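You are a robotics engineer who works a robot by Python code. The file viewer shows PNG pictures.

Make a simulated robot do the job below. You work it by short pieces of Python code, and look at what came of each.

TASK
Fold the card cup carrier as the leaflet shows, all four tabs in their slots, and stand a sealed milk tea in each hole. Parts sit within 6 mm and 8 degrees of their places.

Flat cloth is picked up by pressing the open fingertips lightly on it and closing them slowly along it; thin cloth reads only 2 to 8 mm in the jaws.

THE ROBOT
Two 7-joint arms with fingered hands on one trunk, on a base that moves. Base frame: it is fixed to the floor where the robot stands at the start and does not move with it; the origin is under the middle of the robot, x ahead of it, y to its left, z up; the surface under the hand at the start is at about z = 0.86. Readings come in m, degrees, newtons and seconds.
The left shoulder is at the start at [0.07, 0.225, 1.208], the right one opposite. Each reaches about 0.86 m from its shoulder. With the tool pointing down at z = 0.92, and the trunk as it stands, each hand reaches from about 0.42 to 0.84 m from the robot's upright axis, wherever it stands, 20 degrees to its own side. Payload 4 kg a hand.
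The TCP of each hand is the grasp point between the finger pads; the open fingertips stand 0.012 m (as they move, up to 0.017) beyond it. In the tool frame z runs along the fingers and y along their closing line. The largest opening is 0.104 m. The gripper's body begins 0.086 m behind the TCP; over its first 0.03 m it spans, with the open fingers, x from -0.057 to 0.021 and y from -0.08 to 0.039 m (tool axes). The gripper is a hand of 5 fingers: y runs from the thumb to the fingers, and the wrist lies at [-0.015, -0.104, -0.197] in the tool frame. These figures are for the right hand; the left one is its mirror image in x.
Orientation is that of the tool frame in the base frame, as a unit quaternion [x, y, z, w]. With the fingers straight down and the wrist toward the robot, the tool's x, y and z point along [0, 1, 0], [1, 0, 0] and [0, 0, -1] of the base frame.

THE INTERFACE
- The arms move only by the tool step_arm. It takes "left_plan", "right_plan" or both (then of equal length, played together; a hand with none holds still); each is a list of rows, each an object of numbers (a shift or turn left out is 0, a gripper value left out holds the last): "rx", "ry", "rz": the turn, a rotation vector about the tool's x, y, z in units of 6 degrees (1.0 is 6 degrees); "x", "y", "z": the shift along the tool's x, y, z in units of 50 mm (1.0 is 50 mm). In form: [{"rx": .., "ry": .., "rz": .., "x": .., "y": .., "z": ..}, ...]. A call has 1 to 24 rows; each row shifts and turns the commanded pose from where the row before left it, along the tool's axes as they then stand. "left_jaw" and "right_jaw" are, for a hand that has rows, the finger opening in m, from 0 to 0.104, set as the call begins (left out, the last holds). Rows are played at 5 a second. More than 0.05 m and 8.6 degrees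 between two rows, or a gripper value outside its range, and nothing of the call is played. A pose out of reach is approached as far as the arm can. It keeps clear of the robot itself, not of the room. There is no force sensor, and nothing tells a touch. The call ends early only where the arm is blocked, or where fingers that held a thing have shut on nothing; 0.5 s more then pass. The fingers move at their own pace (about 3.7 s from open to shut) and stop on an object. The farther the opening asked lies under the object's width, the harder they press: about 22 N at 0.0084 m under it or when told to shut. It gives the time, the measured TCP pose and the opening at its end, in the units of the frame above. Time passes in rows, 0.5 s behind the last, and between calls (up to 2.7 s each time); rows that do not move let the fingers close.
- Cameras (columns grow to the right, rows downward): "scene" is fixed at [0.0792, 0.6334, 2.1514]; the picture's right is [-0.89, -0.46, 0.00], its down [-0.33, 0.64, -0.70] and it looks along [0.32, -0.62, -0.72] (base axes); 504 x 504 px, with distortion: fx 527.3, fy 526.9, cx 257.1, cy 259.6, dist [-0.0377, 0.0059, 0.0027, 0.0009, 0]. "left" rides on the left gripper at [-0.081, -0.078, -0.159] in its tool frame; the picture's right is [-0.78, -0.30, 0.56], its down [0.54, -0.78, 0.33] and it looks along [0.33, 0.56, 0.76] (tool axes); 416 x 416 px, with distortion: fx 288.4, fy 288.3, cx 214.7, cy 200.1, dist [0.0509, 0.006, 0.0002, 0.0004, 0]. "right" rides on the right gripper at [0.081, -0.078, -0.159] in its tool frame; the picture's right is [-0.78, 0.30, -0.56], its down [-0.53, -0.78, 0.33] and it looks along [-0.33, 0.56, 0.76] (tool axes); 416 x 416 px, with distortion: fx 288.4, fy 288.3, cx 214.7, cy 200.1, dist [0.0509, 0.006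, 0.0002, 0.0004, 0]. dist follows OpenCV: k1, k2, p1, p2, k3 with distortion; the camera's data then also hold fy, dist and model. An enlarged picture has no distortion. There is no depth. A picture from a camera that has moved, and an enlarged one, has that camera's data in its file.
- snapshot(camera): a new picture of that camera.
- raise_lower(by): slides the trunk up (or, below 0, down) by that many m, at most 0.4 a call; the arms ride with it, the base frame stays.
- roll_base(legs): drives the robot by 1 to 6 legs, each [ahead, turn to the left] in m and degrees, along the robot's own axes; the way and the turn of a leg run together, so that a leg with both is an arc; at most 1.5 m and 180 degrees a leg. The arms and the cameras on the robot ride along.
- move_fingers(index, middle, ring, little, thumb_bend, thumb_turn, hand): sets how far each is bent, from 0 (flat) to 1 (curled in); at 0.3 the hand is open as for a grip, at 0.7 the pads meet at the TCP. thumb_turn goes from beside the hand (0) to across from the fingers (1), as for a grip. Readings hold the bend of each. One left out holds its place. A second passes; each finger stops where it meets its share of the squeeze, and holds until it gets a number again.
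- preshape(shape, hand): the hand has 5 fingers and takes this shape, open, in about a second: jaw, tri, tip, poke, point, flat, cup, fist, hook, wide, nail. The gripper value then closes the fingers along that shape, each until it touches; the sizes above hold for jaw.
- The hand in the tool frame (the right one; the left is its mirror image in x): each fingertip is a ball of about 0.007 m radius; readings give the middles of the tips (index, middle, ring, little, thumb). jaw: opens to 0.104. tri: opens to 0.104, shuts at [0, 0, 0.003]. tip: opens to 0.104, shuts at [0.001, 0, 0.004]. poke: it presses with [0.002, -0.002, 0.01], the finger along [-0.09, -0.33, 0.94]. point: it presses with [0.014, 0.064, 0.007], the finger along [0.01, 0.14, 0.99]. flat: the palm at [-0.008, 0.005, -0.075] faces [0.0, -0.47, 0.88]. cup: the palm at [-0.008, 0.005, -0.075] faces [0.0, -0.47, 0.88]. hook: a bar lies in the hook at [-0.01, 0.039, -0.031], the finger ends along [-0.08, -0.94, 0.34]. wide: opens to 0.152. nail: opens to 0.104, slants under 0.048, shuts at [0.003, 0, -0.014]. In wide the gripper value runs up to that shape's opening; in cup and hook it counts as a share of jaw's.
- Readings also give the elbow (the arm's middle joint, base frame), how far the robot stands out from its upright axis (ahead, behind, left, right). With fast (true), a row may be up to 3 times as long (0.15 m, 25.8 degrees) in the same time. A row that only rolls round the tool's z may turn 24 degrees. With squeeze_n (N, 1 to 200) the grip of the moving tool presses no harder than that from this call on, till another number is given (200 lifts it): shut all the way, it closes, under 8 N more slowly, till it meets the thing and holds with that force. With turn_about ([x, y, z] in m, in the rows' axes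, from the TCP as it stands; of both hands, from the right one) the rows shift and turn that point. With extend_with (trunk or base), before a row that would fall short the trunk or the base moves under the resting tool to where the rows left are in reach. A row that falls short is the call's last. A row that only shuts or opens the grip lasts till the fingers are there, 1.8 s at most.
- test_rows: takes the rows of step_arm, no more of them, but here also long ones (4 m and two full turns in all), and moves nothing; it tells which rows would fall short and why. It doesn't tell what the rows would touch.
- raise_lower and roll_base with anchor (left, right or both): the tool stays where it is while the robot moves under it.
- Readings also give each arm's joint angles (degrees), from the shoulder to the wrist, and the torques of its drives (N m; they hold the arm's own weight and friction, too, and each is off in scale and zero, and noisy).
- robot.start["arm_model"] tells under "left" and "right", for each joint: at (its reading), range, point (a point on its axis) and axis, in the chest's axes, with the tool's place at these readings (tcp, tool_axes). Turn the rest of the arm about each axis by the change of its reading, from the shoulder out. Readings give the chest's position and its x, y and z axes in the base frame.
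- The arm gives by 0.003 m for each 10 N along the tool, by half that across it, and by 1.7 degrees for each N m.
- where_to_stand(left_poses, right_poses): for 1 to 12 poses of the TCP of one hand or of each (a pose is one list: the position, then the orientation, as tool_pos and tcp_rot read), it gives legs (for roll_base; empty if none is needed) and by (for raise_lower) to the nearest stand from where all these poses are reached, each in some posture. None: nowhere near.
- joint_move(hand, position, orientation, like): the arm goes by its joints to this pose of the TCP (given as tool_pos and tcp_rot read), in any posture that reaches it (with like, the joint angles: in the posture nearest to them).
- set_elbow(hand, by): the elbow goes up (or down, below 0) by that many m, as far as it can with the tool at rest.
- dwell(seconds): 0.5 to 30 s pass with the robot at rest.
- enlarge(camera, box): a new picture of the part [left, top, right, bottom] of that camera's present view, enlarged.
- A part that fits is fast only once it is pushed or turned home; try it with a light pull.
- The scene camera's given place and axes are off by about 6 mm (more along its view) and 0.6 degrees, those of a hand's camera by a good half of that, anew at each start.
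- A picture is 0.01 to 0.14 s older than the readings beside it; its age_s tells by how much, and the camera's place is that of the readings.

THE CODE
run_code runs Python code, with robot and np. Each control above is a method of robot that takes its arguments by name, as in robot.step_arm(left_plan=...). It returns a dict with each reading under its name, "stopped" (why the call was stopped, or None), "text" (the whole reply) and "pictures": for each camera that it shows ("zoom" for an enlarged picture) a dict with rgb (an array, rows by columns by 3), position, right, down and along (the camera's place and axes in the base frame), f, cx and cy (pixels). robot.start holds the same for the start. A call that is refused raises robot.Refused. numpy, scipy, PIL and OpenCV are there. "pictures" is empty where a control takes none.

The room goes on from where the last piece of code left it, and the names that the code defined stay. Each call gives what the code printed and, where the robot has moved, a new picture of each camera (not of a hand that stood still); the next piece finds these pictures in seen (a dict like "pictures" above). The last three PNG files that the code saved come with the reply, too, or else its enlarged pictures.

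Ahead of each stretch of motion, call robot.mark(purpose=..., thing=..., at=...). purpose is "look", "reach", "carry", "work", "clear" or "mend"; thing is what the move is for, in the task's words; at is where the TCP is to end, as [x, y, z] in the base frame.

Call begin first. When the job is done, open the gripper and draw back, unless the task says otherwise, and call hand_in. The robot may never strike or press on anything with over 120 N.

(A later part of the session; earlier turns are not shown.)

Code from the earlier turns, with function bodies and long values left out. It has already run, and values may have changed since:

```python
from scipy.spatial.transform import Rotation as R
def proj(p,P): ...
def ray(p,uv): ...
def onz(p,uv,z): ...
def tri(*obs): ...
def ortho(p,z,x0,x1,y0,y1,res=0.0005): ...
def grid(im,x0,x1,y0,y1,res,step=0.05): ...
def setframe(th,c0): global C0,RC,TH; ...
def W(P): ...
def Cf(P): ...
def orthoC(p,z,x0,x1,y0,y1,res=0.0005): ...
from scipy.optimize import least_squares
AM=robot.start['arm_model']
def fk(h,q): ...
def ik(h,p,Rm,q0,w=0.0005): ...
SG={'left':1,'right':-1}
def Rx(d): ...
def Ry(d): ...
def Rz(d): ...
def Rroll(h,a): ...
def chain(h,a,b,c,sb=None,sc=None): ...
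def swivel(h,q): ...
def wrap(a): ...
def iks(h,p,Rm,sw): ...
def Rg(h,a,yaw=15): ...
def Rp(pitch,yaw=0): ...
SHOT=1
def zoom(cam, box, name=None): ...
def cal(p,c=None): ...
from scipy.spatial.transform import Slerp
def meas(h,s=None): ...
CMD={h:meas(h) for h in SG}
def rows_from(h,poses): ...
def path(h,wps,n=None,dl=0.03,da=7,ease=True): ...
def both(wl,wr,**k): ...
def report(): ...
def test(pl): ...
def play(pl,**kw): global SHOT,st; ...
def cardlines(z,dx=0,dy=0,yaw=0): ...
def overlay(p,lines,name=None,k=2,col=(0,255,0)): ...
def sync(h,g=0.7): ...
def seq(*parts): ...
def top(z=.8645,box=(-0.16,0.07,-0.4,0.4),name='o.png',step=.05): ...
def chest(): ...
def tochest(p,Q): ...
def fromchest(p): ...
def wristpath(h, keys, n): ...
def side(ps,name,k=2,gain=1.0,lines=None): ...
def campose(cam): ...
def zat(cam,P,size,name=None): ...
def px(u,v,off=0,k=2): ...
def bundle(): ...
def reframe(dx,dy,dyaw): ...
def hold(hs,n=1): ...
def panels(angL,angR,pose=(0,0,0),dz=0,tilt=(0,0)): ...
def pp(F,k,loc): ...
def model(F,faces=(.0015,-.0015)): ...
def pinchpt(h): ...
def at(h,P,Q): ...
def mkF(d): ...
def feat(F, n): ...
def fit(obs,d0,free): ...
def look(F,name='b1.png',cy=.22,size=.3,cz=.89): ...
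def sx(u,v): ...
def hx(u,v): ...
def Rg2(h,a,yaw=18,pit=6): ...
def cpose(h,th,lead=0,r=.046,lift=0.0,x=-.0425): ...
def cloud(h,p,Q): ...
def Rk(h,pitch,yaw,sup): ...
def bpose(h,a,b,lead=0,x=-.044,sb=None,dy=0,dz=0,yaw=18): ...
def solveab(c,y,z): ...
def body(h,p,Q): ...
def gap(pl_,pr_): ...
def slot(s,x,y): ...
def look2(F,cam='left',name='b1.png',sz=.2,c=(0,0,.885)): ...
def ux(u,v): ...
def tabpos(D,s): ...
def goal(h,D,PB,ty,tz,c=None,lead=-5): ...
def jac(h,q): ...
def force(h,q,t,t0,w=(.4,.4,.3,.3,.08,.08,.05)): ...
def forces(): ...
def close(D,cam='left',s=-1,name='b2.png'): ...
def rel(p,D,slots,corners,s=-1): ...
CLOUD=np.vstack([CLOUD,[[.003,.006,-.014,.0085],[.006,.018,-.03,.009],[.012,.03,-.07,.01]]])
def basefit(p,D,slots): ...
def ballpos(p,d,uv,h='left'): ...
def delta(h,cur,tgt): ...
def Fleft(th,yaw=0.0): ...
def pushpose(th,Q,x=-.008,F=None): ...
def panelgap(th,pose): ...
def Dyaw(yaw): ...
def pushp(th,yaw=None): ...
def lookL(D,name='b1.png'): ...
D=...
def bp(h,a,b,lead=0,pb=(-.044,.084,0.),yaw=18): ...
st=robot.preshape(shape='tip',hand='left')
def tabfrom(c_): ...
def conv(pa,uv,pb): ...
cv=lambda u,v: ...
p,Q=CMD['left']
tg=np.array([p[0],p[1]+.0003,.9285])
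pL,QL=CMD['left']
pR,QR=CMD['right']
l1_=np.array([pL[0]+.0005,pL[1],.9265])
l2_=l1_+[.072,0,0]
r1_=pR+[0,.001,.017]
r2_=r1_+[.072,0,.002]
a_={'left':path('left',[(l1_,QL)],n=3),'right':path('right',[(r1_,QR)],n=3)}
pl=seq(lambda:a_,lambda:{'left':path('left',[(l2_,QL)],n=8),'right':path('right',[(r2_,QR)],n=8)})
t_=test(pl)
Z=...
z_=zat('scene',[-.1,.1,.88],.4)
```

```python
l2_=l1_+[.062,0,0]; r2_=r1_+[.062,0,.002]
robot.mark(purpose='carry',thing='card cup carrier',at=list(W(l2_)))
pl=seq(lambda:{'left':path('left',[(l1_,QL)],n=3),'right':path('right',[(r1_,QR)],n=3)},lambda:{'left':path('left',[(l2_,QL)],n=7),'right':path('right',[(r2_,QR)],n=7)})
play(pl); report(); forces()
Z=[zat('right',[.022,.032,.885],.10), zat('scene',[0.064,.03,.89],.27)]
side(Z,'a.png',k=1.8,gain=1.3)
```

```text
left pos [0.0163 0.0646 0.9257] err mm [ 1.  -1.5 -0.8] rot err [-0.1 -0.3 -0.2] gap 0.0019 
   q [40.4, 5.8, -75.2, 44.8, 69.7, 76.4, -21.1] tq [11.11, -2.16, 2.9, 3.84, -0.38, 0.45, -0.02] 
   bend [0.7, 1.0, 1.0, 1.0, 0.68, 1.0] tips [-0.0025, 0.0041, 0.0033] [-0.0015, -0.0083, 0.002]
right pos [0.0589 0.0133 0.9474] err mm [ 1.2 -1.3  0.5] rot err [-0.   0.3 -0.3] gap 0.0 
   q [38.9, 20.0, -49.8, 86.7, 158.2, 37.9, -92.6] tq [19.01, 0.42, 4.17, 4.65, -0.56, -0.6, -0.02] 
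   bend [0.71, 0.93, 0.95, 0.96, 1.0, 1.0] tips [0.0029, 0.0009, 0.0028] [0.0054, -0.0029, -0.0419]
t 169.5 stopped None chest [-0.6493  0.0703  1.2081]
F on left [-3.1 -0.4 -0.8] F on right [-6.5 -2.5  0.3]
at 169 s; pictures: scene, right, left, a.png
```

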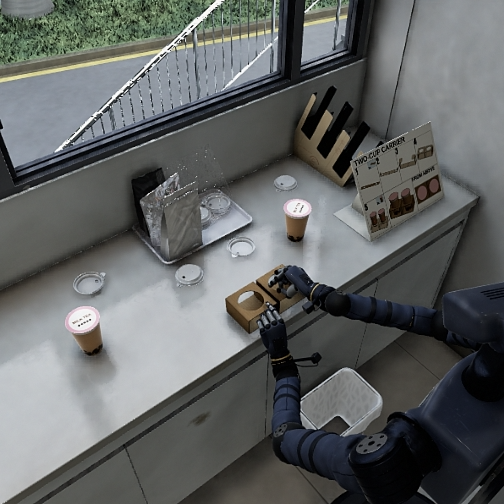

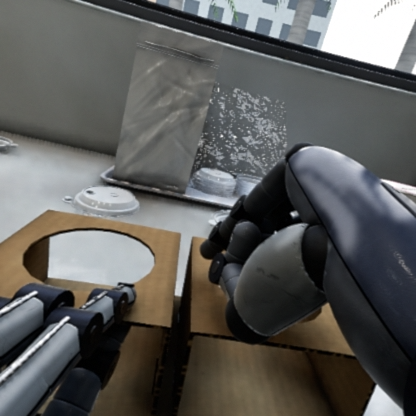

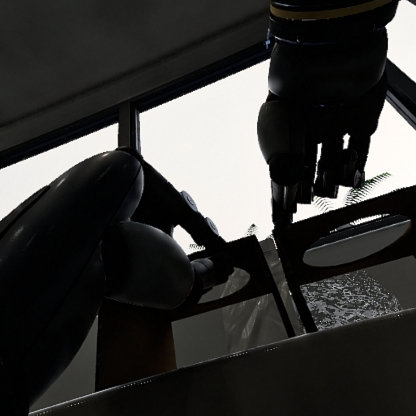

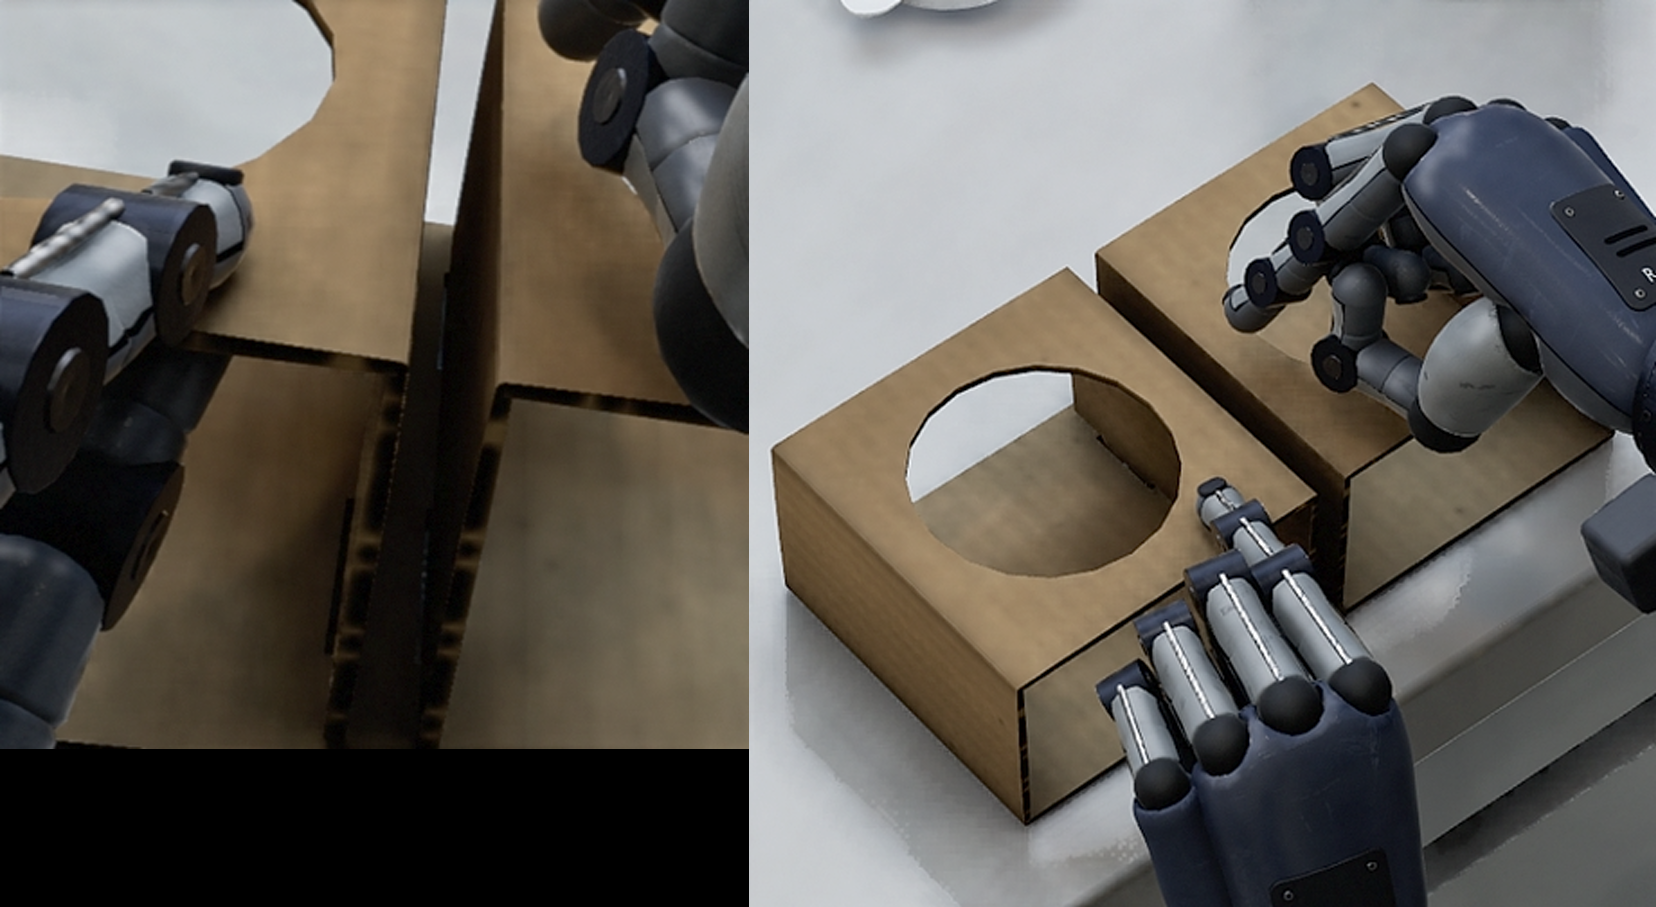

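```python
pL,QL=CMD['left']; pR,QR=CMD['right']
l3_=pL+[-.05,.025,0]
robot.mark(purpose='clear',thing='card cup carrier',at=list(W(l3_)))
pl=seq(lambda:hold(['left'],3),lambda:{'left':path('left',[(pL+[-.025,.006,0],QL),(l3_,QL)],n=4)})
play(pl,left_jaw=.022); report()
Z=[zat('right',[.03,.032,.885],.14), zat('scene',[0.064,.03,.89],.27)]
side(Z,'a.png',k=1.8,gain=1.3)
```

```text
left pos [-0.0333  0.0906  0.9252] err mm [ 1.4 -0.5 -1.3] rot err [ 0.  -0.3 -0.1] gap 0.0213 
   q [35.1, 15.6, -75.9, 62.6, 70.4, 76.7, -28.9] tq [10.52, -1.13, 3.17, 4.13, -0.7, 0.59, 0.07] 
   bend [0.61, 0.93, 0.95, 0.96, 0.61, 1.0] tips [0.0004, 0.0181, 0.0042] [-0.0015, -0.0196, 0.0032]
right pos [0.0587 0.0133 0.9472] err mm [ 1.  -1.2  0.3] rot err [-0.   0.3 -0.3] gap 0.0 
   q [38.9, 20.0, -49.8, 86.7, 158.2, 37.8, -92.6] tq [19.59, 0.18, 4.16, 4.74, -0.56, -0.48, -0.07] 
   bend [0.71, 0.93, 0.95, 0.96, 1.0, 1.0] tips [0.0029, 0.0009, 0.0028] [0.0054, -0.0029, -0.0419]
t 172.4 stopped None chest [-0.6494  0.0705  1.2082]
at 172 s; pictures: scene, left, a.png
```

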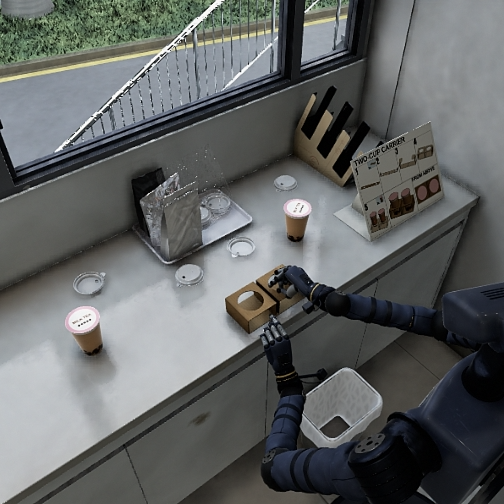

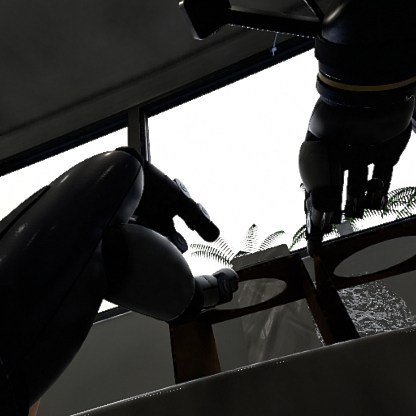

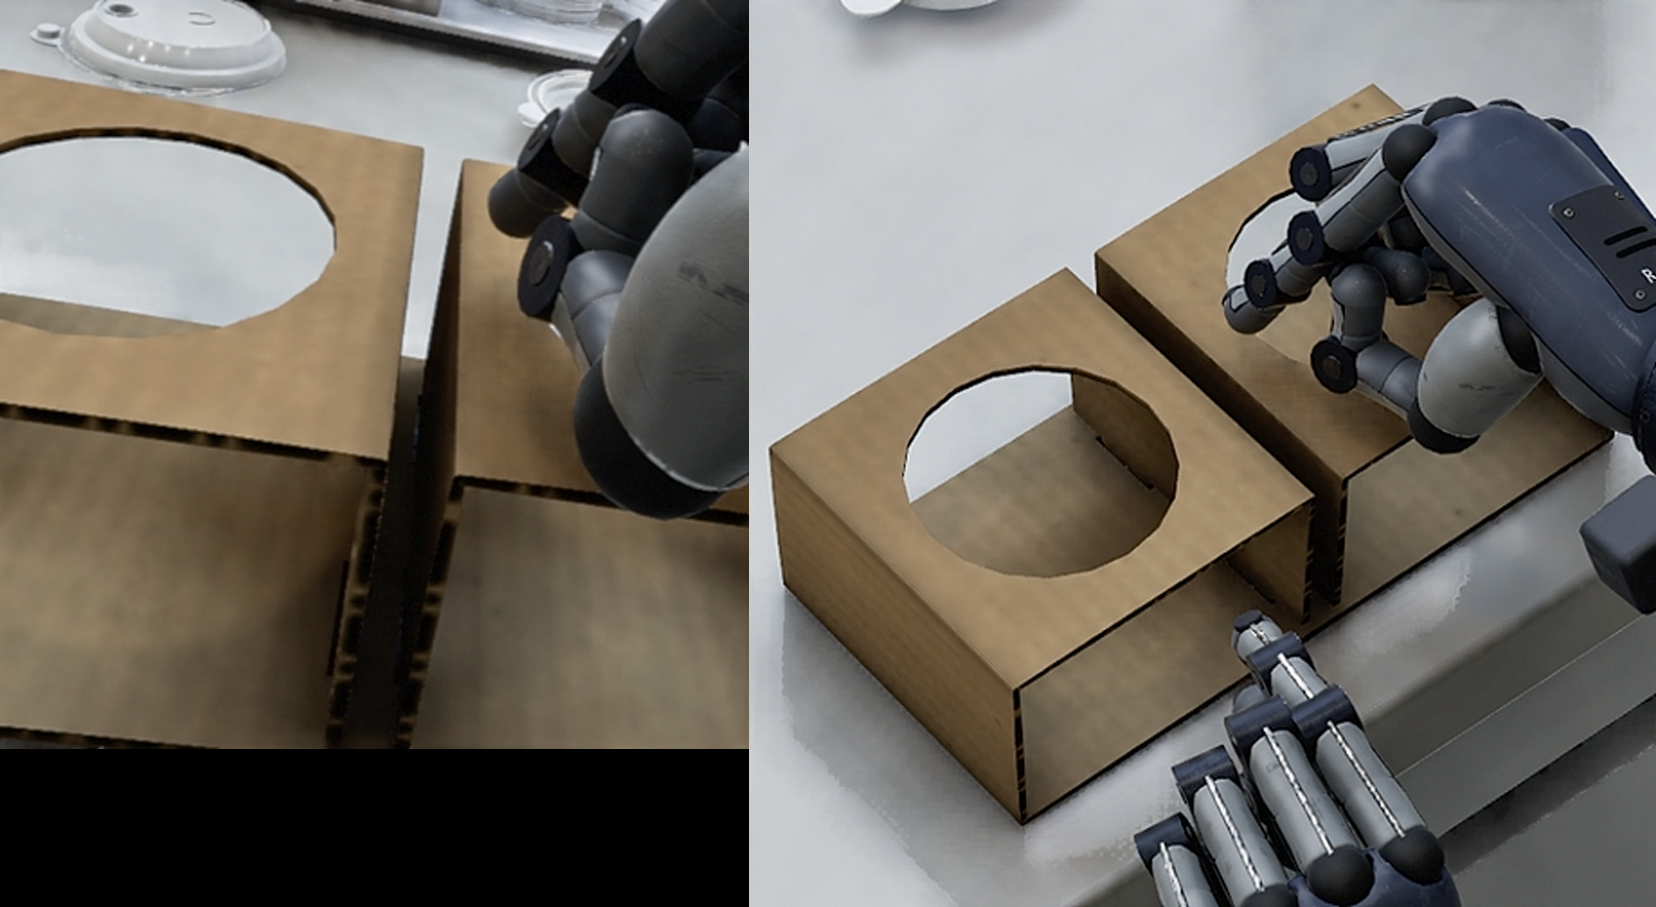

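```python
s_=lambda u,v: px(u,v,749,1.8); r_=lambda u,v: px(u,v,0,1.8)
obs=[(Z[1],'LAFo',s_(769,446)),(Z[1],'LANo',s_(1012,688)),(Z[1],'L0No',s_(1021,826)),(Z[1],'LBFo',s_(1066,267)),(Z[1],'LBNo',s_(1314,494)),(Z[1],'RBFo',s_(1095,252)),(Z[1],'RBNo',s_(1340,478)),(Z[1],'RAFo',s_(1372,84)),(Z[0],'LBFo',r_(424,148)),(Z[0],'RBFo',r_(464,159)),(Z[0],'LBNo',r_(389,462)),(Z[0],'RBNo',r_(453,477))]
D=fit(obs,dict(D,x=.064,aL=90,bL=90,cL=90),['x','y','yaw','aL','bL','aR','bR'])
CZ=[zat('scene',[.255,.53,.93],.2),zat('scene',[.255,-.262,.93],.2)]
side(CZ,'a.png',k=1.6)
print([j for j in AM['left']] if isinstance(AM['left'],dict) else AM['left'])
print(AM['left'])
```

```text
{'aL': 86.3, 'bL': 92.6, 'cL': 90.0, 'aR': 91.2, 'bR': 88.2, 'cR': 93.6, 'x': 0.0665, 'y': 0.028, 'yaw': 0.3, 'dz': 0.0, 'tx': 0.0, 'ty': 0.0}
res [-2.8  2.  -1.8  2.8  0.1  0.7  0.4 -2.5  0.8 -1.4 -1.7 -1.5  0.5 -0.6  1.7 -1.7  1.5  1.2 -1.   0.5  0.8  1.2 -0.7  0.3]
['at', 'range', 'point', 'axis', 'slides', 'tcp', 'tool_axes']
{'at': [77.06, 63.15, -43.51, 103.6, 70.27, -94.48, 30.98], 'range': [[-66.0, 170.0], [-23.0, 147.0], [-147.0, 147.0], [2.0, 144.0], [-164.0, 164.0], [-115.0, 115.0], [-172.0, 172.0]], 'point': [[0.0698, 0.155, 0.0001], [0.0698, 0.225, 0.0001], [0.1134, 0.3133, -0.0099], [0.2303, 0.5132, -0.0219], [0.3056, 0.4783, 0.0361], [0.4396, 0.3703, 0.1577], [0.4727, 0.3703, 0.1138]], 'axis': [[0.0, -1.0, 0.0], [0.2237, 0.0, 0.9746], [-0.4403, -0.8922, 0.1011], [0.4766, -0.3276, -0.8158], [-0.6361, 0.5121, -0.5772], [-0.4104, -0.858, -0.309], [-0.6017, 0.0002, 0.7987]], 'slides': [False, False, False, False, False, False, False], 'tcp': [0.5441, 0.3553, -0.0395], 'tool_axes': [[-0.0009, 1.0, -0.0009], [1.0, 0.0009, -0.0001], [-0.0001, -0.0009, -1.0]]}
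at 172 s; pictures: a.png
```

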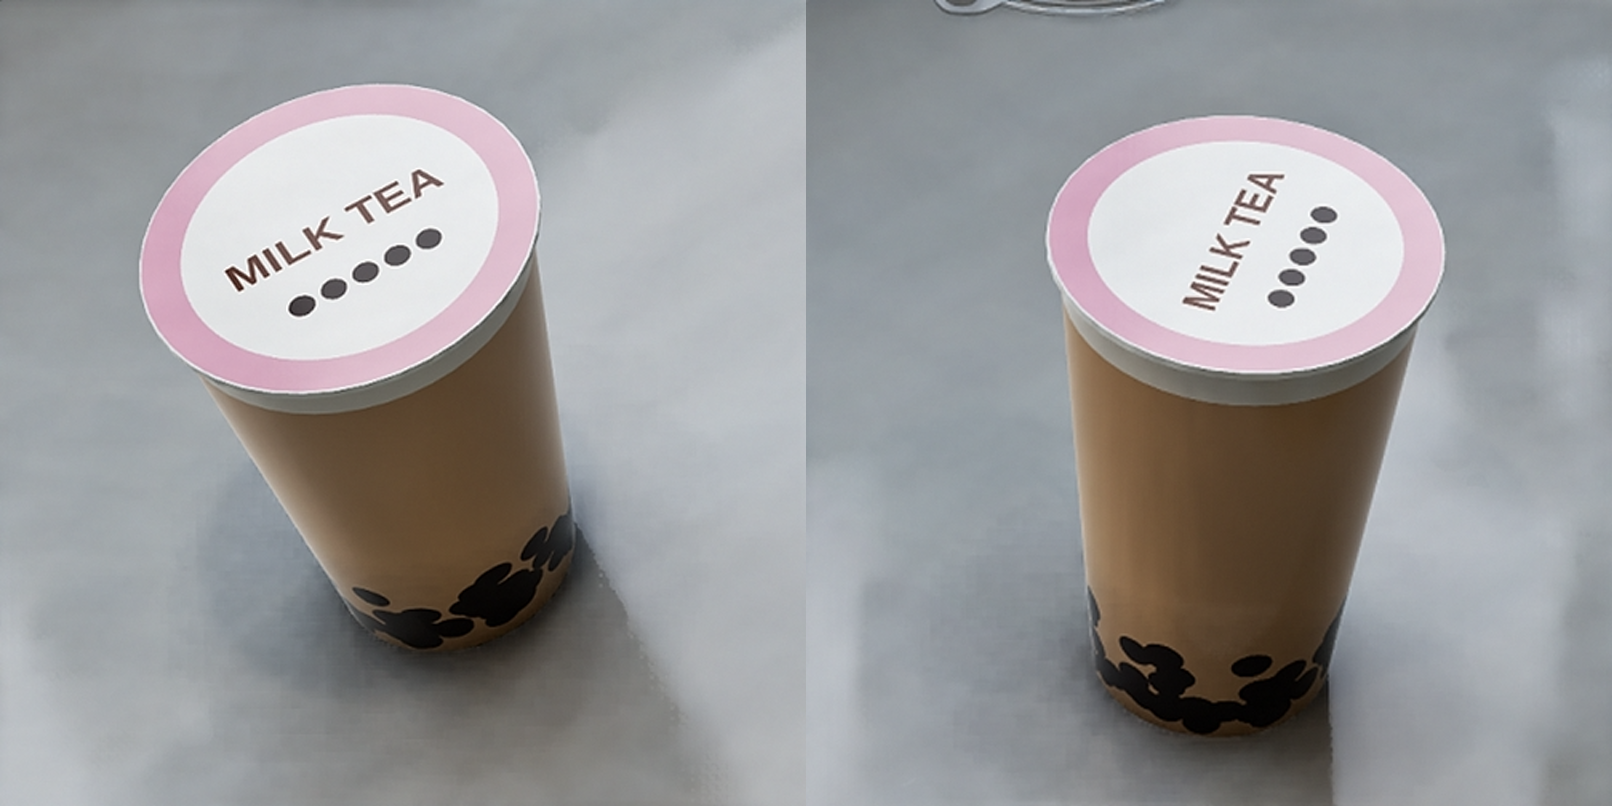

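```python
rim=[[(140,268),(170,178),(250,111),(376,83),(470,104),(540,198),(510,290),(420,367),(304,394),(200,371)],[(1047,238),(1095,158),(1245,115),(1390,158),(1446,252),(1400,333),(1250,376),(1100,332)]]
foot=[[(365,626),(400,648),(445,654),(500,640),(548,604),(573,560)],[(1098,682),(1140,718),(1208,738),(1270,728),(1320,692)]]
def cz(p,uv,z): return Cf(onz(cal(p),uv,z))
def f(x):
    out=[]
    for i in (0,1):
        c=x[2*i:2*i+2]
        out+=[np.linalg.norm(cz(CZ[i],sx(*u),x[4])[:2]-c)-x[5] for u in rim[i]]+[np.linalg.norm(cz(CZ[i],sx(*u),.860)[:2]-c)-x[6] for u in foot[i]]
    return np.array(out)*1000
r=least_squares(f,[.255,.53,.255,-.262,.994,.045,.03],x_scale=.001); print(r.x.round(4),r.fun.round(1))
CUP={'left':r.x[:2],'right':r.x[2:4]}; ZTOP,RT,RB=r.x[4:]
def ikq(h,p,Q,fw=0,dz=0,sw=25):
    q,c=iks(h,*tochest(np.array(p)-[fw,0,dz],Q),sw); return q.round(0),round(c,2)
for h in SG: print(h,'swivel',swivel(h,np.array(st[h+'_joint angles'])))
for fw in (0.07,0.09):
  for h,yw,yw2 in (('left',-10,-40),('right',20,38)):
    s=SG[h]
    print(fw,h,'grasp',ikq(h,[*CUP[h],.975],Rk(h,15,yw,90),fw),'lift',ikq(h,[*CUP[h],1.06],Rk(h,15,yw,90),fw),'\n   place',ikq(h,[.066,.028+s*.06,.978],Rk(h,15,yw2,90),fw))
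print(Rk('right',15,20,90),Rk('left',15,-10,90))
```

```text
[ 0.2594  0.5312  0.2425 -0.2532  0.9942  0.0475  0.0297] [-0.7  1.   1.7 -0.1 -0.8 -0.1 -0.1  0.7 -0.3 -0.5 -0.6  0.1  0.7  0.8  0.3  0.  -0.6 -1.4 -0.1  0.6 -0.3 -0.4  0.3  0.9  0.4 -0.5 -0.2 -0.8 -0.4]
left swivel 61.378048543022835
right swivel 45.60694384089204
0.07 left grasp (array([ 50.,  22., -12.,  41., 147.,  23., -40.]), np.float64(0.0)) lift (array([ 52.,  25., -12.,  53., 163.,  34., -57.]), np.float64(0.0)) 
   place (array([ 23.,  10., -40., 101., 148.,  55., -48.]), np.float64(0.0))
0.07 right grasp (array([ 43.,  16., -18.,  59., 154.,  31., -48.]), np.float64(0.0)) lift (array([ 47.,  18., -17.,  68., 165.,  41., -60.]), np.float64(0.0)) 
   place (array([ 19.,  15., -31., 105., 156.,  49., -54.]), np.float64(0.0))
0.09 left grasp (array([ 44.,  23., -10.,  51., 152.,  27., -46.]), np.float64(0.0)) lift (array([ 48.,  26., -10.,  61., 165.,  37., -60.]), np.float64(0.0)) 
   place (array([ 21.,  11., -41., 105., 147.,  57., -47.]), np.float64(0.0))
0.09 right grasp (array([ 39.,  17., -16.,  66., 156.,  33., -51.]), np.float64(0.0)) lift (array([ 43.,  19., -16.,  74., 166.,  44., -62.]), np.float64(0.0)) 
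   place (array([ 16.,  16., -31., 109., 155.,  51., -54.]), np.float64(0.0))
[[ 0.2432  0.342   0.9077]
 [ 0.0885 -0.9397  0.3304]
 [ 0.9659  0.     -0.2588]] [[-0.2549  0.1736  0.9513]
 [ 0.0449  0.9848 -0.1677]
 [-0.9659  0.     -0.2588]]
at 172 s; pictures: none, as the robot has not moved
```

```python
for sw in (40,55):
  for dy in (0,10):
   for h,yw,yw2 in (('left',-10,-40),('right',20,38)):
    s=SG[h]; yw-=s*dy; yw2-=s*dy; fw=.08
    print(sw,dy,h,'grasp',ikq(h,[*CUP[h],.975],Rk(h,15,yw,90),fw,sw=sw)[0],'lift',ikq(h,[*CUP[h],1.06],Rk(h,15,yw,90),fw,sw=sw)[0][3:],'over',ikq(h,[.066,.028+s*.06,1.06],Rk(h,15,yw2,90),fw,sw=sw)[0][3:],'place',ikq(h,[.066,.028+s*.06,.978],Rk(h,15,yw2,90),fw,sw=sw)[0])
print({k:v for k,v in st.items() if k not in('pictures','text') and 'left_' not in k and 'right_' not in k})
```

```text
40 0 left grasp [ 49.  28. -26.  46. 153.  28. -32.] lift [ 57. 168.  38. -47.] over [111. 160.  71. -45.] place [ 31.  19. -52. 103. 150.  62. -35.]
40 0 right grasp [ 44.  23. -31.  63. 157.  35. -37.] lift [ 71. 169.  44. -48.] over [115. 165.  66. -49.] place [ 25.  25. -43. 107. 155.  55. -40.]
40 10 left grasp [ 49.  31. -23.  44. 172.  16. -52.] lift [  55. -174.   27.  -65.] over [111. 170.  60. -52.] place [ 29.  22. -47. 104. 160.  49. -44.]
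40 10 right grasp [ 43.  26. -28.  61. 173.  23. -54.] lift [  70. -175.   34.  -64.] over [114. 178.  54. -59.] place [ 23.  27. -37. 107. 167.  42. -52.]
55 0 left grasp [ 53.  33. -41.  46. 157.  31. -21.] lift [ 57. 172.  39. -35.] over [111. 164.  75. -32.] place [ 41.  25. -66. 103. 154.  68. -24.]
55 0 right grasp [ 49.  29. -47.  63. 159.  38. -24.] lift [ 71. 172.  46. -36.] over [115. 168.  69. -35.] place [ 35.  32. -57. 107. 156.  60. -27.]
55 10 left grasp [ 52.  36. -39.  44. 166.  17. -32.] lift [  55. -175.   27.  -50.] over [111. 171.  62. -38.] place [ 39.  29. -61. 104. 159.  53. -29.]
55 10 right grasp [ 48.  32. -44.  61. 168.  25. -35.] lift [  70. -176.   34.  -48.] over [114. 177.  55. -43.] place [ 32.  35. -51. 107. 164.  46. -34.]
{'stopped': None, 'clock': 172.4, "left joints allow a turn about the tool's z of": [320.0, -160.0], 'trunk travel left (down, up)': [-0.703, 0.237], 'robot x, y, heading': [-0.105, 0.0017, -24.5], 'stands out': [0.729, 0.27, 0.372, 0.402], 'chest position': [-0.1069, -0.0001, 1.2082], 'chest axes': [[0.9106, -0.4133, -0.0002], [0.4133, 0.9106, 0.0], [0.0002, 0.0, 1.0]]}
at 172 s; pictures: none, as the robot has not moved
```

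```python
for sw in (30,45):
   for h,yw,yw2 in (('left',0,-30),('right',10,28)):
    s=SG[h]; fw=.08; pt=13
    print(sw,h,'ready',ikq(h,[CUP[h][0]-.15,CUP[h][1]-.02,1.0],Rk(h,pt,yw,90),fw,sw=sw)[0][3:],'grasp',ikq(h,[*CUP[h],.975],Rk(h,pt,yw,90),fw,sw=sw)[0],'lift',ikq(h,[*CUP[h],1.03],Rk(h,pt,yw,90),fw,sw=sw)[0][3:],'over',ikq(h,[.066,.028+s*.06,1.055],Rk(h,pt,yw2,90),fw,sw=sw)[0][3:],'place',ikq(h,[.066,.028+s*.06,.978],Rk(h,pt,yw2,90),fw,sw=sw)[0])
print(gap(([.066,.088,.978],Rk('left',13,-30,90)),(np.array([.066,-.032,.978]),Rk('right',13,28,90))))
for h,yw2 in (('left',-30),('right',28)): print(body(h,np.array([.066,.028+SG[h]*.06,.978]),Rk(h,13,yw2,90))[0][-4:-2].round(3))
```

```text
30 left ready [ 95. 149.  55. -42.] grasp [ 50.  21. -19.  43. 136.  36. -22.] lift [ 51. 146.  42. -34.] over [107. 145.  76. -44.] place [ 27.  10. -49. 100. 138.  68. -34.]
30 right ready [104. 151.  56. -45.] grasp [ 43.  16. -25.  60. 141.  43. -29.] lift [ 67. 149.  48. -38.] over [112. 150.  71. -48.] place [ 22.  16. -41. 105. 142.  62. -38.]
45 left ready [ 95. 153.  61. -31.] grasp [ 52.  26. -34.  43. 144.  40. -15.] lift [ 51. 153.  45. -25.] over [107. 152.  83. -33.] place [ 36.  16. -61. 100. 144.  76. -24.]
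45 right ready [104. 153.  62. -32.] grasp [ 47.  22. -40.  60. 148.  48. -21.] lift [ 67. 155.  52. -29.] over [112. 155.  77. -36.] place [ 31.  24. -53. 105. 146.  69. -27.]
(np.float64(0.033), (np.int64(15), np.int64(15)))
[[-0.155  0.096  1.008]
 [-0.091  0.089  1.093]]
[[-0.155 -0.032  1.008]
 [-0.091 -0.027  1.093]]
at 172 s; pictures: none, as the robot has not moved
```

```python
pR,QR=CMD['right']; tg=np.array([.060,.040,.928])
g_=gap(CMD['left'],(tg,QR)); print(g_)
if g_[0]>.005:
    TR0=np.array(st['right_joint torques'])
    robot.mark(purpose='work',thing='left tabs of the cup carrier',at=list(W(tg)))
    play({'right':path('right',[(tg+[0,-.003,.017],QR),(tg+[0,0,.008],QR),(tg,QR)],n=7)}); report(); forces()
    Z=[zat('right',[.024,.032,.885],.10), zat('right',[.019,.034,.866],.04)]
    side(Z,'a.png',k=2,gain=1.6)
```

```text
(np.float64(0.037), (np.int64(18), np.int64(8)))
left pos [-0.0353  0.0903  0.9265] err mm [-0.6 -0.8  0. ] rot err [-0.  -0.3 -0.3] gap 0.0213 
   q [35.1, 15.6, -75.9, 62.5, 70.4, 76.8, -28.8] tq [10.28, -1.3, 3.38, 4.05, -0.56, 0.52, 0.03] 
   bend [0.61, 0.93, 0.95, 0.96, 0.61, 1.0] tips [0.0004, 0.0181, 0.0042] [-0.0015, -0.0196, 0.0032]
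right pos [0.058  0.0394 0.9315] err mm [-2.  -0.6  3.5] rot err [ 0.1 -0.3 -0.3] gap 0.0 
   q [37.8, 15.6, -50.1, 83.0, 152.3, 36.9, -89.8] tq [14.58, -0.3, 2.19, 2.97, -0.06, -0.11, -0.25] 
   bend [0.7, 0.93, 0.95, 0.96, 1.0, 1.0] tips [0.002, 0.0027, 0.0032] [0.0054, -0.0029, -0.0419]
t 174.3 stopped None chest [-0.6506  0.0714  1.208 ]
F on left [-1.7 -0.8 -0.5] F on right [ 3.  -0.1  5.3]
at 174 s; pictures: scene, right, a.png
```

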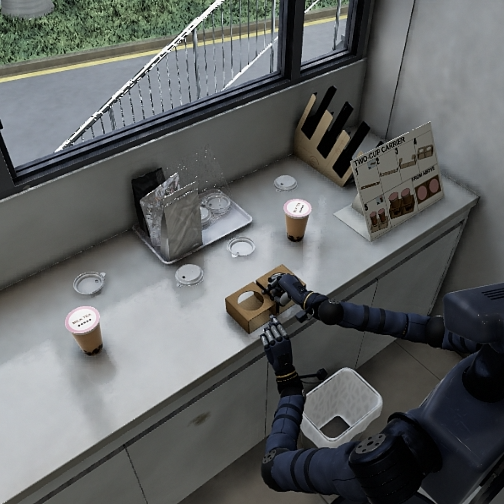

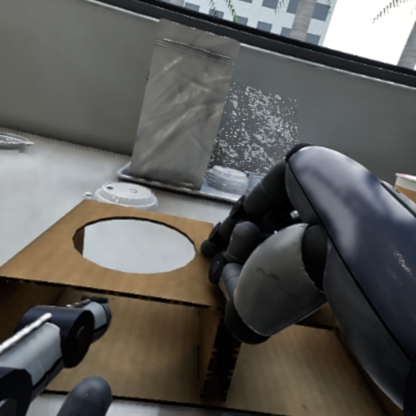

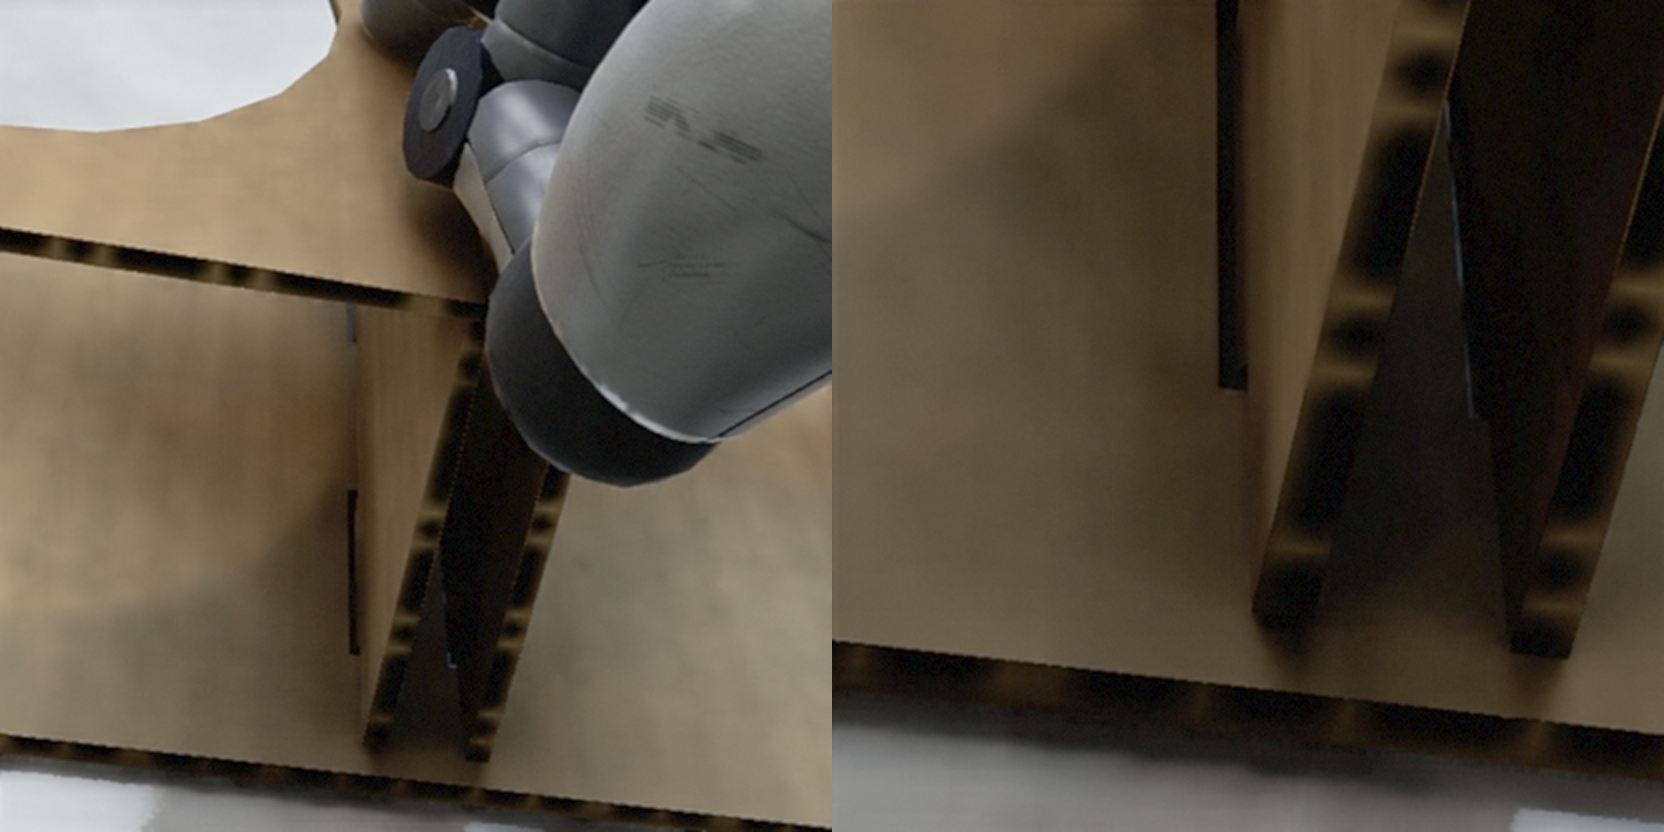

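```python
sl=[(slot(1,-.041,.0085),cv(1220,388)),(slot(-1,-.041,.004),cv(1472,419)),(slot(1,-.015,.0085),hx(348,491)),(slot(1,.015,.0085),hx(347,341))]
c_=rel(Z[0],D,sl,[cv(1252,611),cv(1312,617),hx(468,321)],s=1)
c2_=rel(Z[0],D,sl,[cv(1570,659),cv(1509,652),hx(570,476)],s=-1)
```

```text
base [0.0653 0.0272 0.4987 0.    ] res 0.7 corners (y,z) mm [[7.37, 2.26], [4.58, 2.31], [9.1, 60.96]]
base [0.0653 0.0272 0.4987 0.    ] res 0.7 corners (y,z) mm [[7.83, 1.52], [4.92, 1.53], [6.47, 43.43]]
at 174 s; pictures: none, as the robot has not moved
```

```python
pR,QR=CMD['right']; tg=pR+[0,0,-.004]
robot.mark(purpose='work',thing='left tabs of the cup carrier',at=list(W(tg)))
play({'right':path('right',[(tg,QR)],n=3)}); report(); forces()
Z=[zat('right',[.024,.032,.885],.10), zat('right',[.019,.034,.866],.04)]
side(Z,'a.png',k=2,gain=1.6)
```

```text
left pos [-0.0335  0.0905  0.9267] err mm [ 1.2 -0.6  0.2] rot err [-0.  -0.4 -0.2] gap 0.0213 
   q [35.1, 15.6, -75.9, 62.5, 70.4, 76.8, -28.8] tq [10.42, -0.77, 3.33, 4.04, -0.6, 0.51, 0.03] 
   bend [0.61, 0.93, 0.95, 0.96, 0.61, 1.0] tips [0.0004, 0.0181, 0.0042] [-0.0015, -0.0196, 0.0032]
right pos [0.0572 0.0403 0.9304] err mm [-2.8  0.3  6.4] rot err [ 0.1 -0.6 -0.2] gap 0.0 
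   q [37.5, 15.5, -49.9, 82.7, 151.3, 36.4, -89.3] tq [12.1, 0.21, 1.59, 1.4, 0.21, 0.26, -0.28] 
   bend [0.7, 0.93, 0.95, 0.96, 1.0, 1.0] tips [0.0022, 0.0043, 0.0037] [0.0054, -0.0029, -0.0419]
t 175.4 stopped None chest [-0.652   0.0695  1.2076]
F on left [-1.6 -0.8 -0.5] F on right [2.7 0.2 8.7]
at 175 s; pictures: scene, a.png
```

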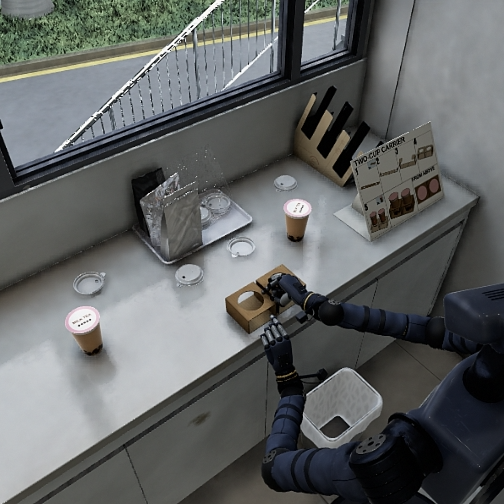

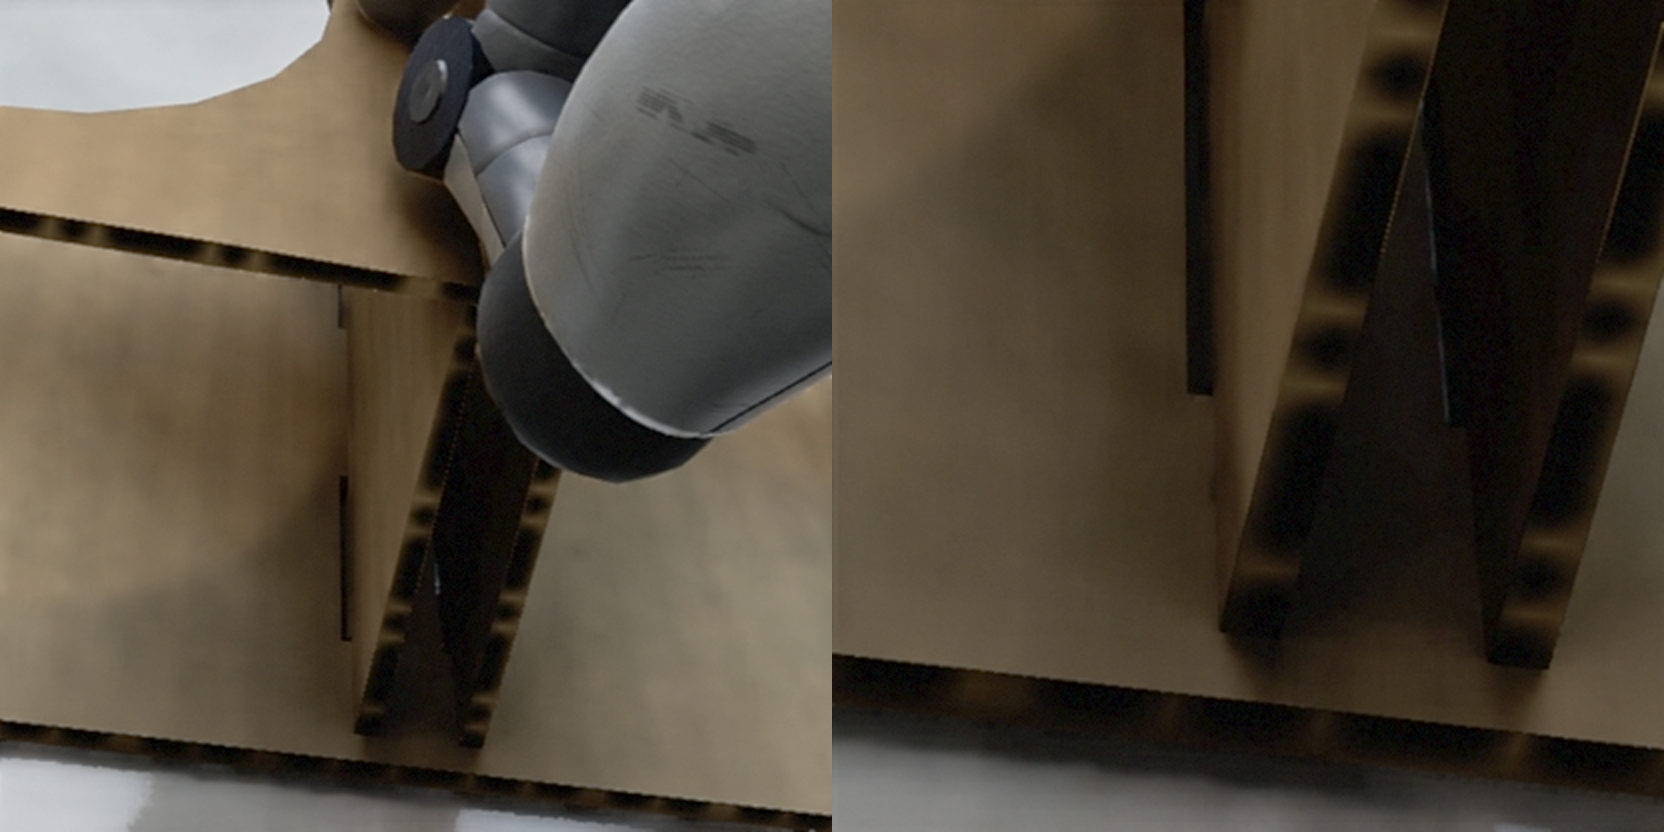

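```python
PIT=13; YG={'left':0,'right':12}; YP={'left':-30,'right':30}; FW=.08
QG={h:Rk(h,PIT,YG[h],90) for h in SG}; QP={h:Rk(h,PIT,YP[h],90) for h in SG}
dirv=lambda a: np.array([np.cos(np.radians(a)),np.sin(np.radians(a)),0])
mixq=lambda A,B,t: Slerp([0,1],R.from_matrix(np.array([A,B])))([t]).as_matrix()[0]
rd={h:np.r_[CUP[h],1.0]-.14*dirv(YG[h])-[FW,0,0] for h in SG}
pL,QL=CMD['left']; pR,QR=CMD['right']
pl=both([([-.04,.2,.975],mixq(QL,QG['left'],.35)),(rd['left'],QG['left'])],[([.057,.038,.955],QR),([.03,-.06,1.01],mixq(QR,QG['right'],.4)),(rd['right'],QG['right'])],dl=.035,da=7)
print(len(pl['left']),[float(gap(a,b)[0]) for a,b in zip(pl['left'],pl['right'])])
def clr(h,p,Q):
    b,r=body(h,p,Q); d1=np.hypot(np.maximum(-.025-b[:,0],0),np.maximum(b[:,2]-.86,0))-r
    d2=np.linalg.norm(np.maximum(np.abs(b-[.0653,.027,.893])-[.057,.12,.034],0),axis=1)-r
    return round(float(d1.min()),3),round(float(d2.min()),3)
for h in SG: print(h,[clr(h,*a) for a in pl[h]])
robot.mark(purpose='reach',thing='sealed milk teas',at=list(W(rd['right'])))
if 'every row is in reach' in test(pl) and min(gap(a,b)[0] for a,b in zip(pl['left'],pl['right']))>.015 and min(min(clr('left',*a)) for a in pl['left'])>.01:
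    play(pl); report()
```

```text
18 [0.049, 0.065, 0.082, 0.104, 0.108, 0.121, 0.144, 0.172, 0.205, 0.243, 0.287, 0.334, 0.37, 0.409, 0.448, 0.486, 0.523, 0.555]
left [(0.056, 0.027), (0.063, 0.031), (0.071, 0.036), (0.079, 0.041), (0.087, 0.051), (0.095, 0.067), (0.097, 0.086), (0.099, 0.108), (0.099, 0.133), (0.099, 0.151), (0.099, 0.172), (0.099, 0.196), (0.099, 0.221), (0.098, 0.238), (0.097, 0.251), (0.097, 0.265), (0.097, 0.28), (0.097, 0.294)]
right [(0.063, -0.004), (0.079, 0.012), (0.09, 0.023), (0.102, 0.035), (0.114, 0.047), (0.124, 0.057), (0.131, 0.064), (0.133, 0.067), (0.129, 0.067), (0.126, 0.067), (0.123, 0.073), (0.12, 0.084), (0.116, 0.099), (0.112, 0.117), (0.108, 0.134), (0.104, 0.148), (0.1, 0.162), (0.097, 0.175)]
every row is in reach
left fingertips at the last pose, as now bent (base frame): [[0.721, 0.162, 1.0], [0.664, 0.163, 1.003], [0.653, 0.164, 0.988], [0.644, 0.166, 0.978], [0.705, 0.128, 1.001]]
right fingertips at the last pose, as now bent (base frame): [[0.375, -0.597, 1.001], [0.325, -0.579, 1.002], [0.314, -0.574, 0.988], [0.306, -0.57, 0.977], [0.334, -0.582, 1.015]]
left pos [0.0396 0.5311 0.9991] err mm [ 0.2 -0.1 -0.9] rot err [-0.  -0.3 -0.2] gap 0.0213 
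   q [27.1, 46.6, -28.9, 91.3, 157.3, 60.7, -20.2] tq [9.76, 11.37, 4.75, 4.24, -1.42, -0.17, -0.02] 
   bend [0.61, 0.93, 0.95, 0.96, 0.61, 1.0] tips [0.0004, 0.0181, 0.0042] [0.0001, -0.0185, 0.0029]
right pos [ 0.026  -0.2817  0.999 ] err mm [ 0.4  0.6 -1. ] rot err [-0.2  0.2 -0.1] gap 0.0 
   q [17.7, 20.8, -8.7, 100.5, 153.3, 50.4, -51.7] tq [15.7, 3.61, 2.51, 5.0, -0.6, -0.84, -0.11] 
   bend [0.71, 0.93, 0.95, 0.96, 1.0, 1.0] tips [0.0019, 0.0011, 0.0025] [0.0054, -0.0029, -0.0419]
t 179.9 stopped None chest [-0.6504  0.0705  1.2082]
at 180 s; pictures: scene, right, left
```

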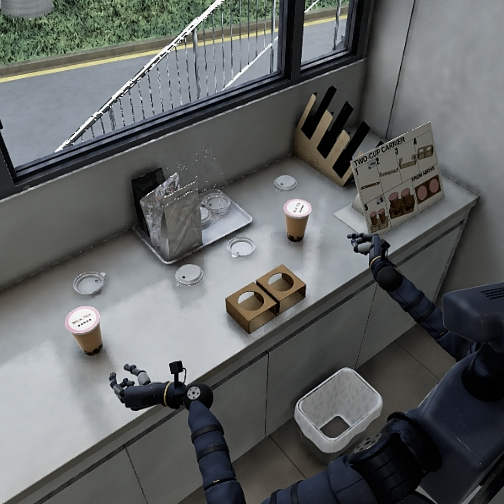

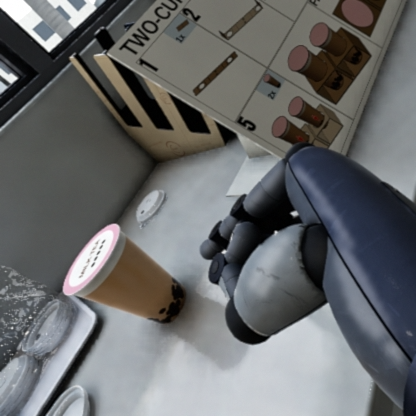

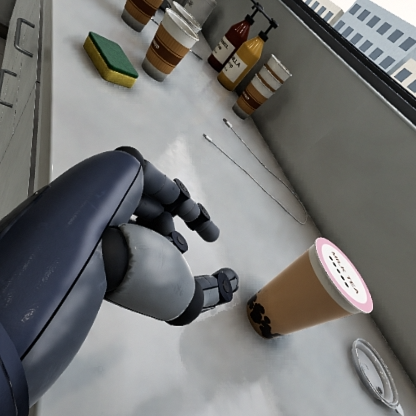

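```python
CH={h:[zat(h,[*CUP[h],.935],.19)] for h in SG}
Zc=zat('scene',[0.065,.028,.89],.27)
robot.mark(purpose='reach',thing='sealed milk teas',at=list(W(rd['right']+[.075,0,0])))
for h in SG: st=robot.preshape(shape='jaw',hand=h)
st=robot.roll_base(legs=[[.075,0]]); SHOT+=1
print(st['stopped'],st['robot x, y, heading'])
old=dict(CMD)
for h in SG: CMD[h]=(CMD[h][0]+[.075,0,0],CMD[h][1])
report()
for h in SG: CH[h].append(zat(h,[*CUP[h],.935],.19))
side([CH['left'][0],CH['right'][0]],'a.png',k=2); side([CH['left'][1],CH['right'][1]],'b.png',k=2); side([Zc],'c.png',k=2,gain=1.3)
```

```text
None [-0.0428, -0.0336, -24.6]
left pos [0.1144 0.5278 0.9997] err mm [ 0.  -3.5 -0.3] rot err [-0.1 -0.5 -0.4] gap 0.1032 
   q [27.2, 46.5, -28.9, 91.3, 157.2, 60.8, -20.2] tq [9.73, 12.28, 4.82, 4.36, -1.32, -0.17, -0.03] 
   bend [0.31, 0.3, 0.3, 0.32, 0.3, 0.97] tips [-0.0058, 0.057, 0.0032] [0.0, -0.06, 0.0022]
right pos [ 0.0992 -0.2845  1.0004] err mm [-1.4 -2.2  0.4] rot err [-0.2  0.  -0.1] gap 0.1011 
   q [17.7, 20.8, -8.7, 100.5, 153.3, 50.4, -51.7] tq [14.79, 3.97, 2.75, 5.72, -0.57, -0.82, -0.13] 
   bend [0.31, 0.3, 0.3, 0.33, 0.32, 0.98] tips [0.0057, 0.0573, 0.0036] [0.0003, -0.06, 0.0024]
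t 183.5 stopped None chest [-0.5779  0.0692  1.2086]
at 184 s; pictures: scene, right, left, a.png, b.png, c.png
```

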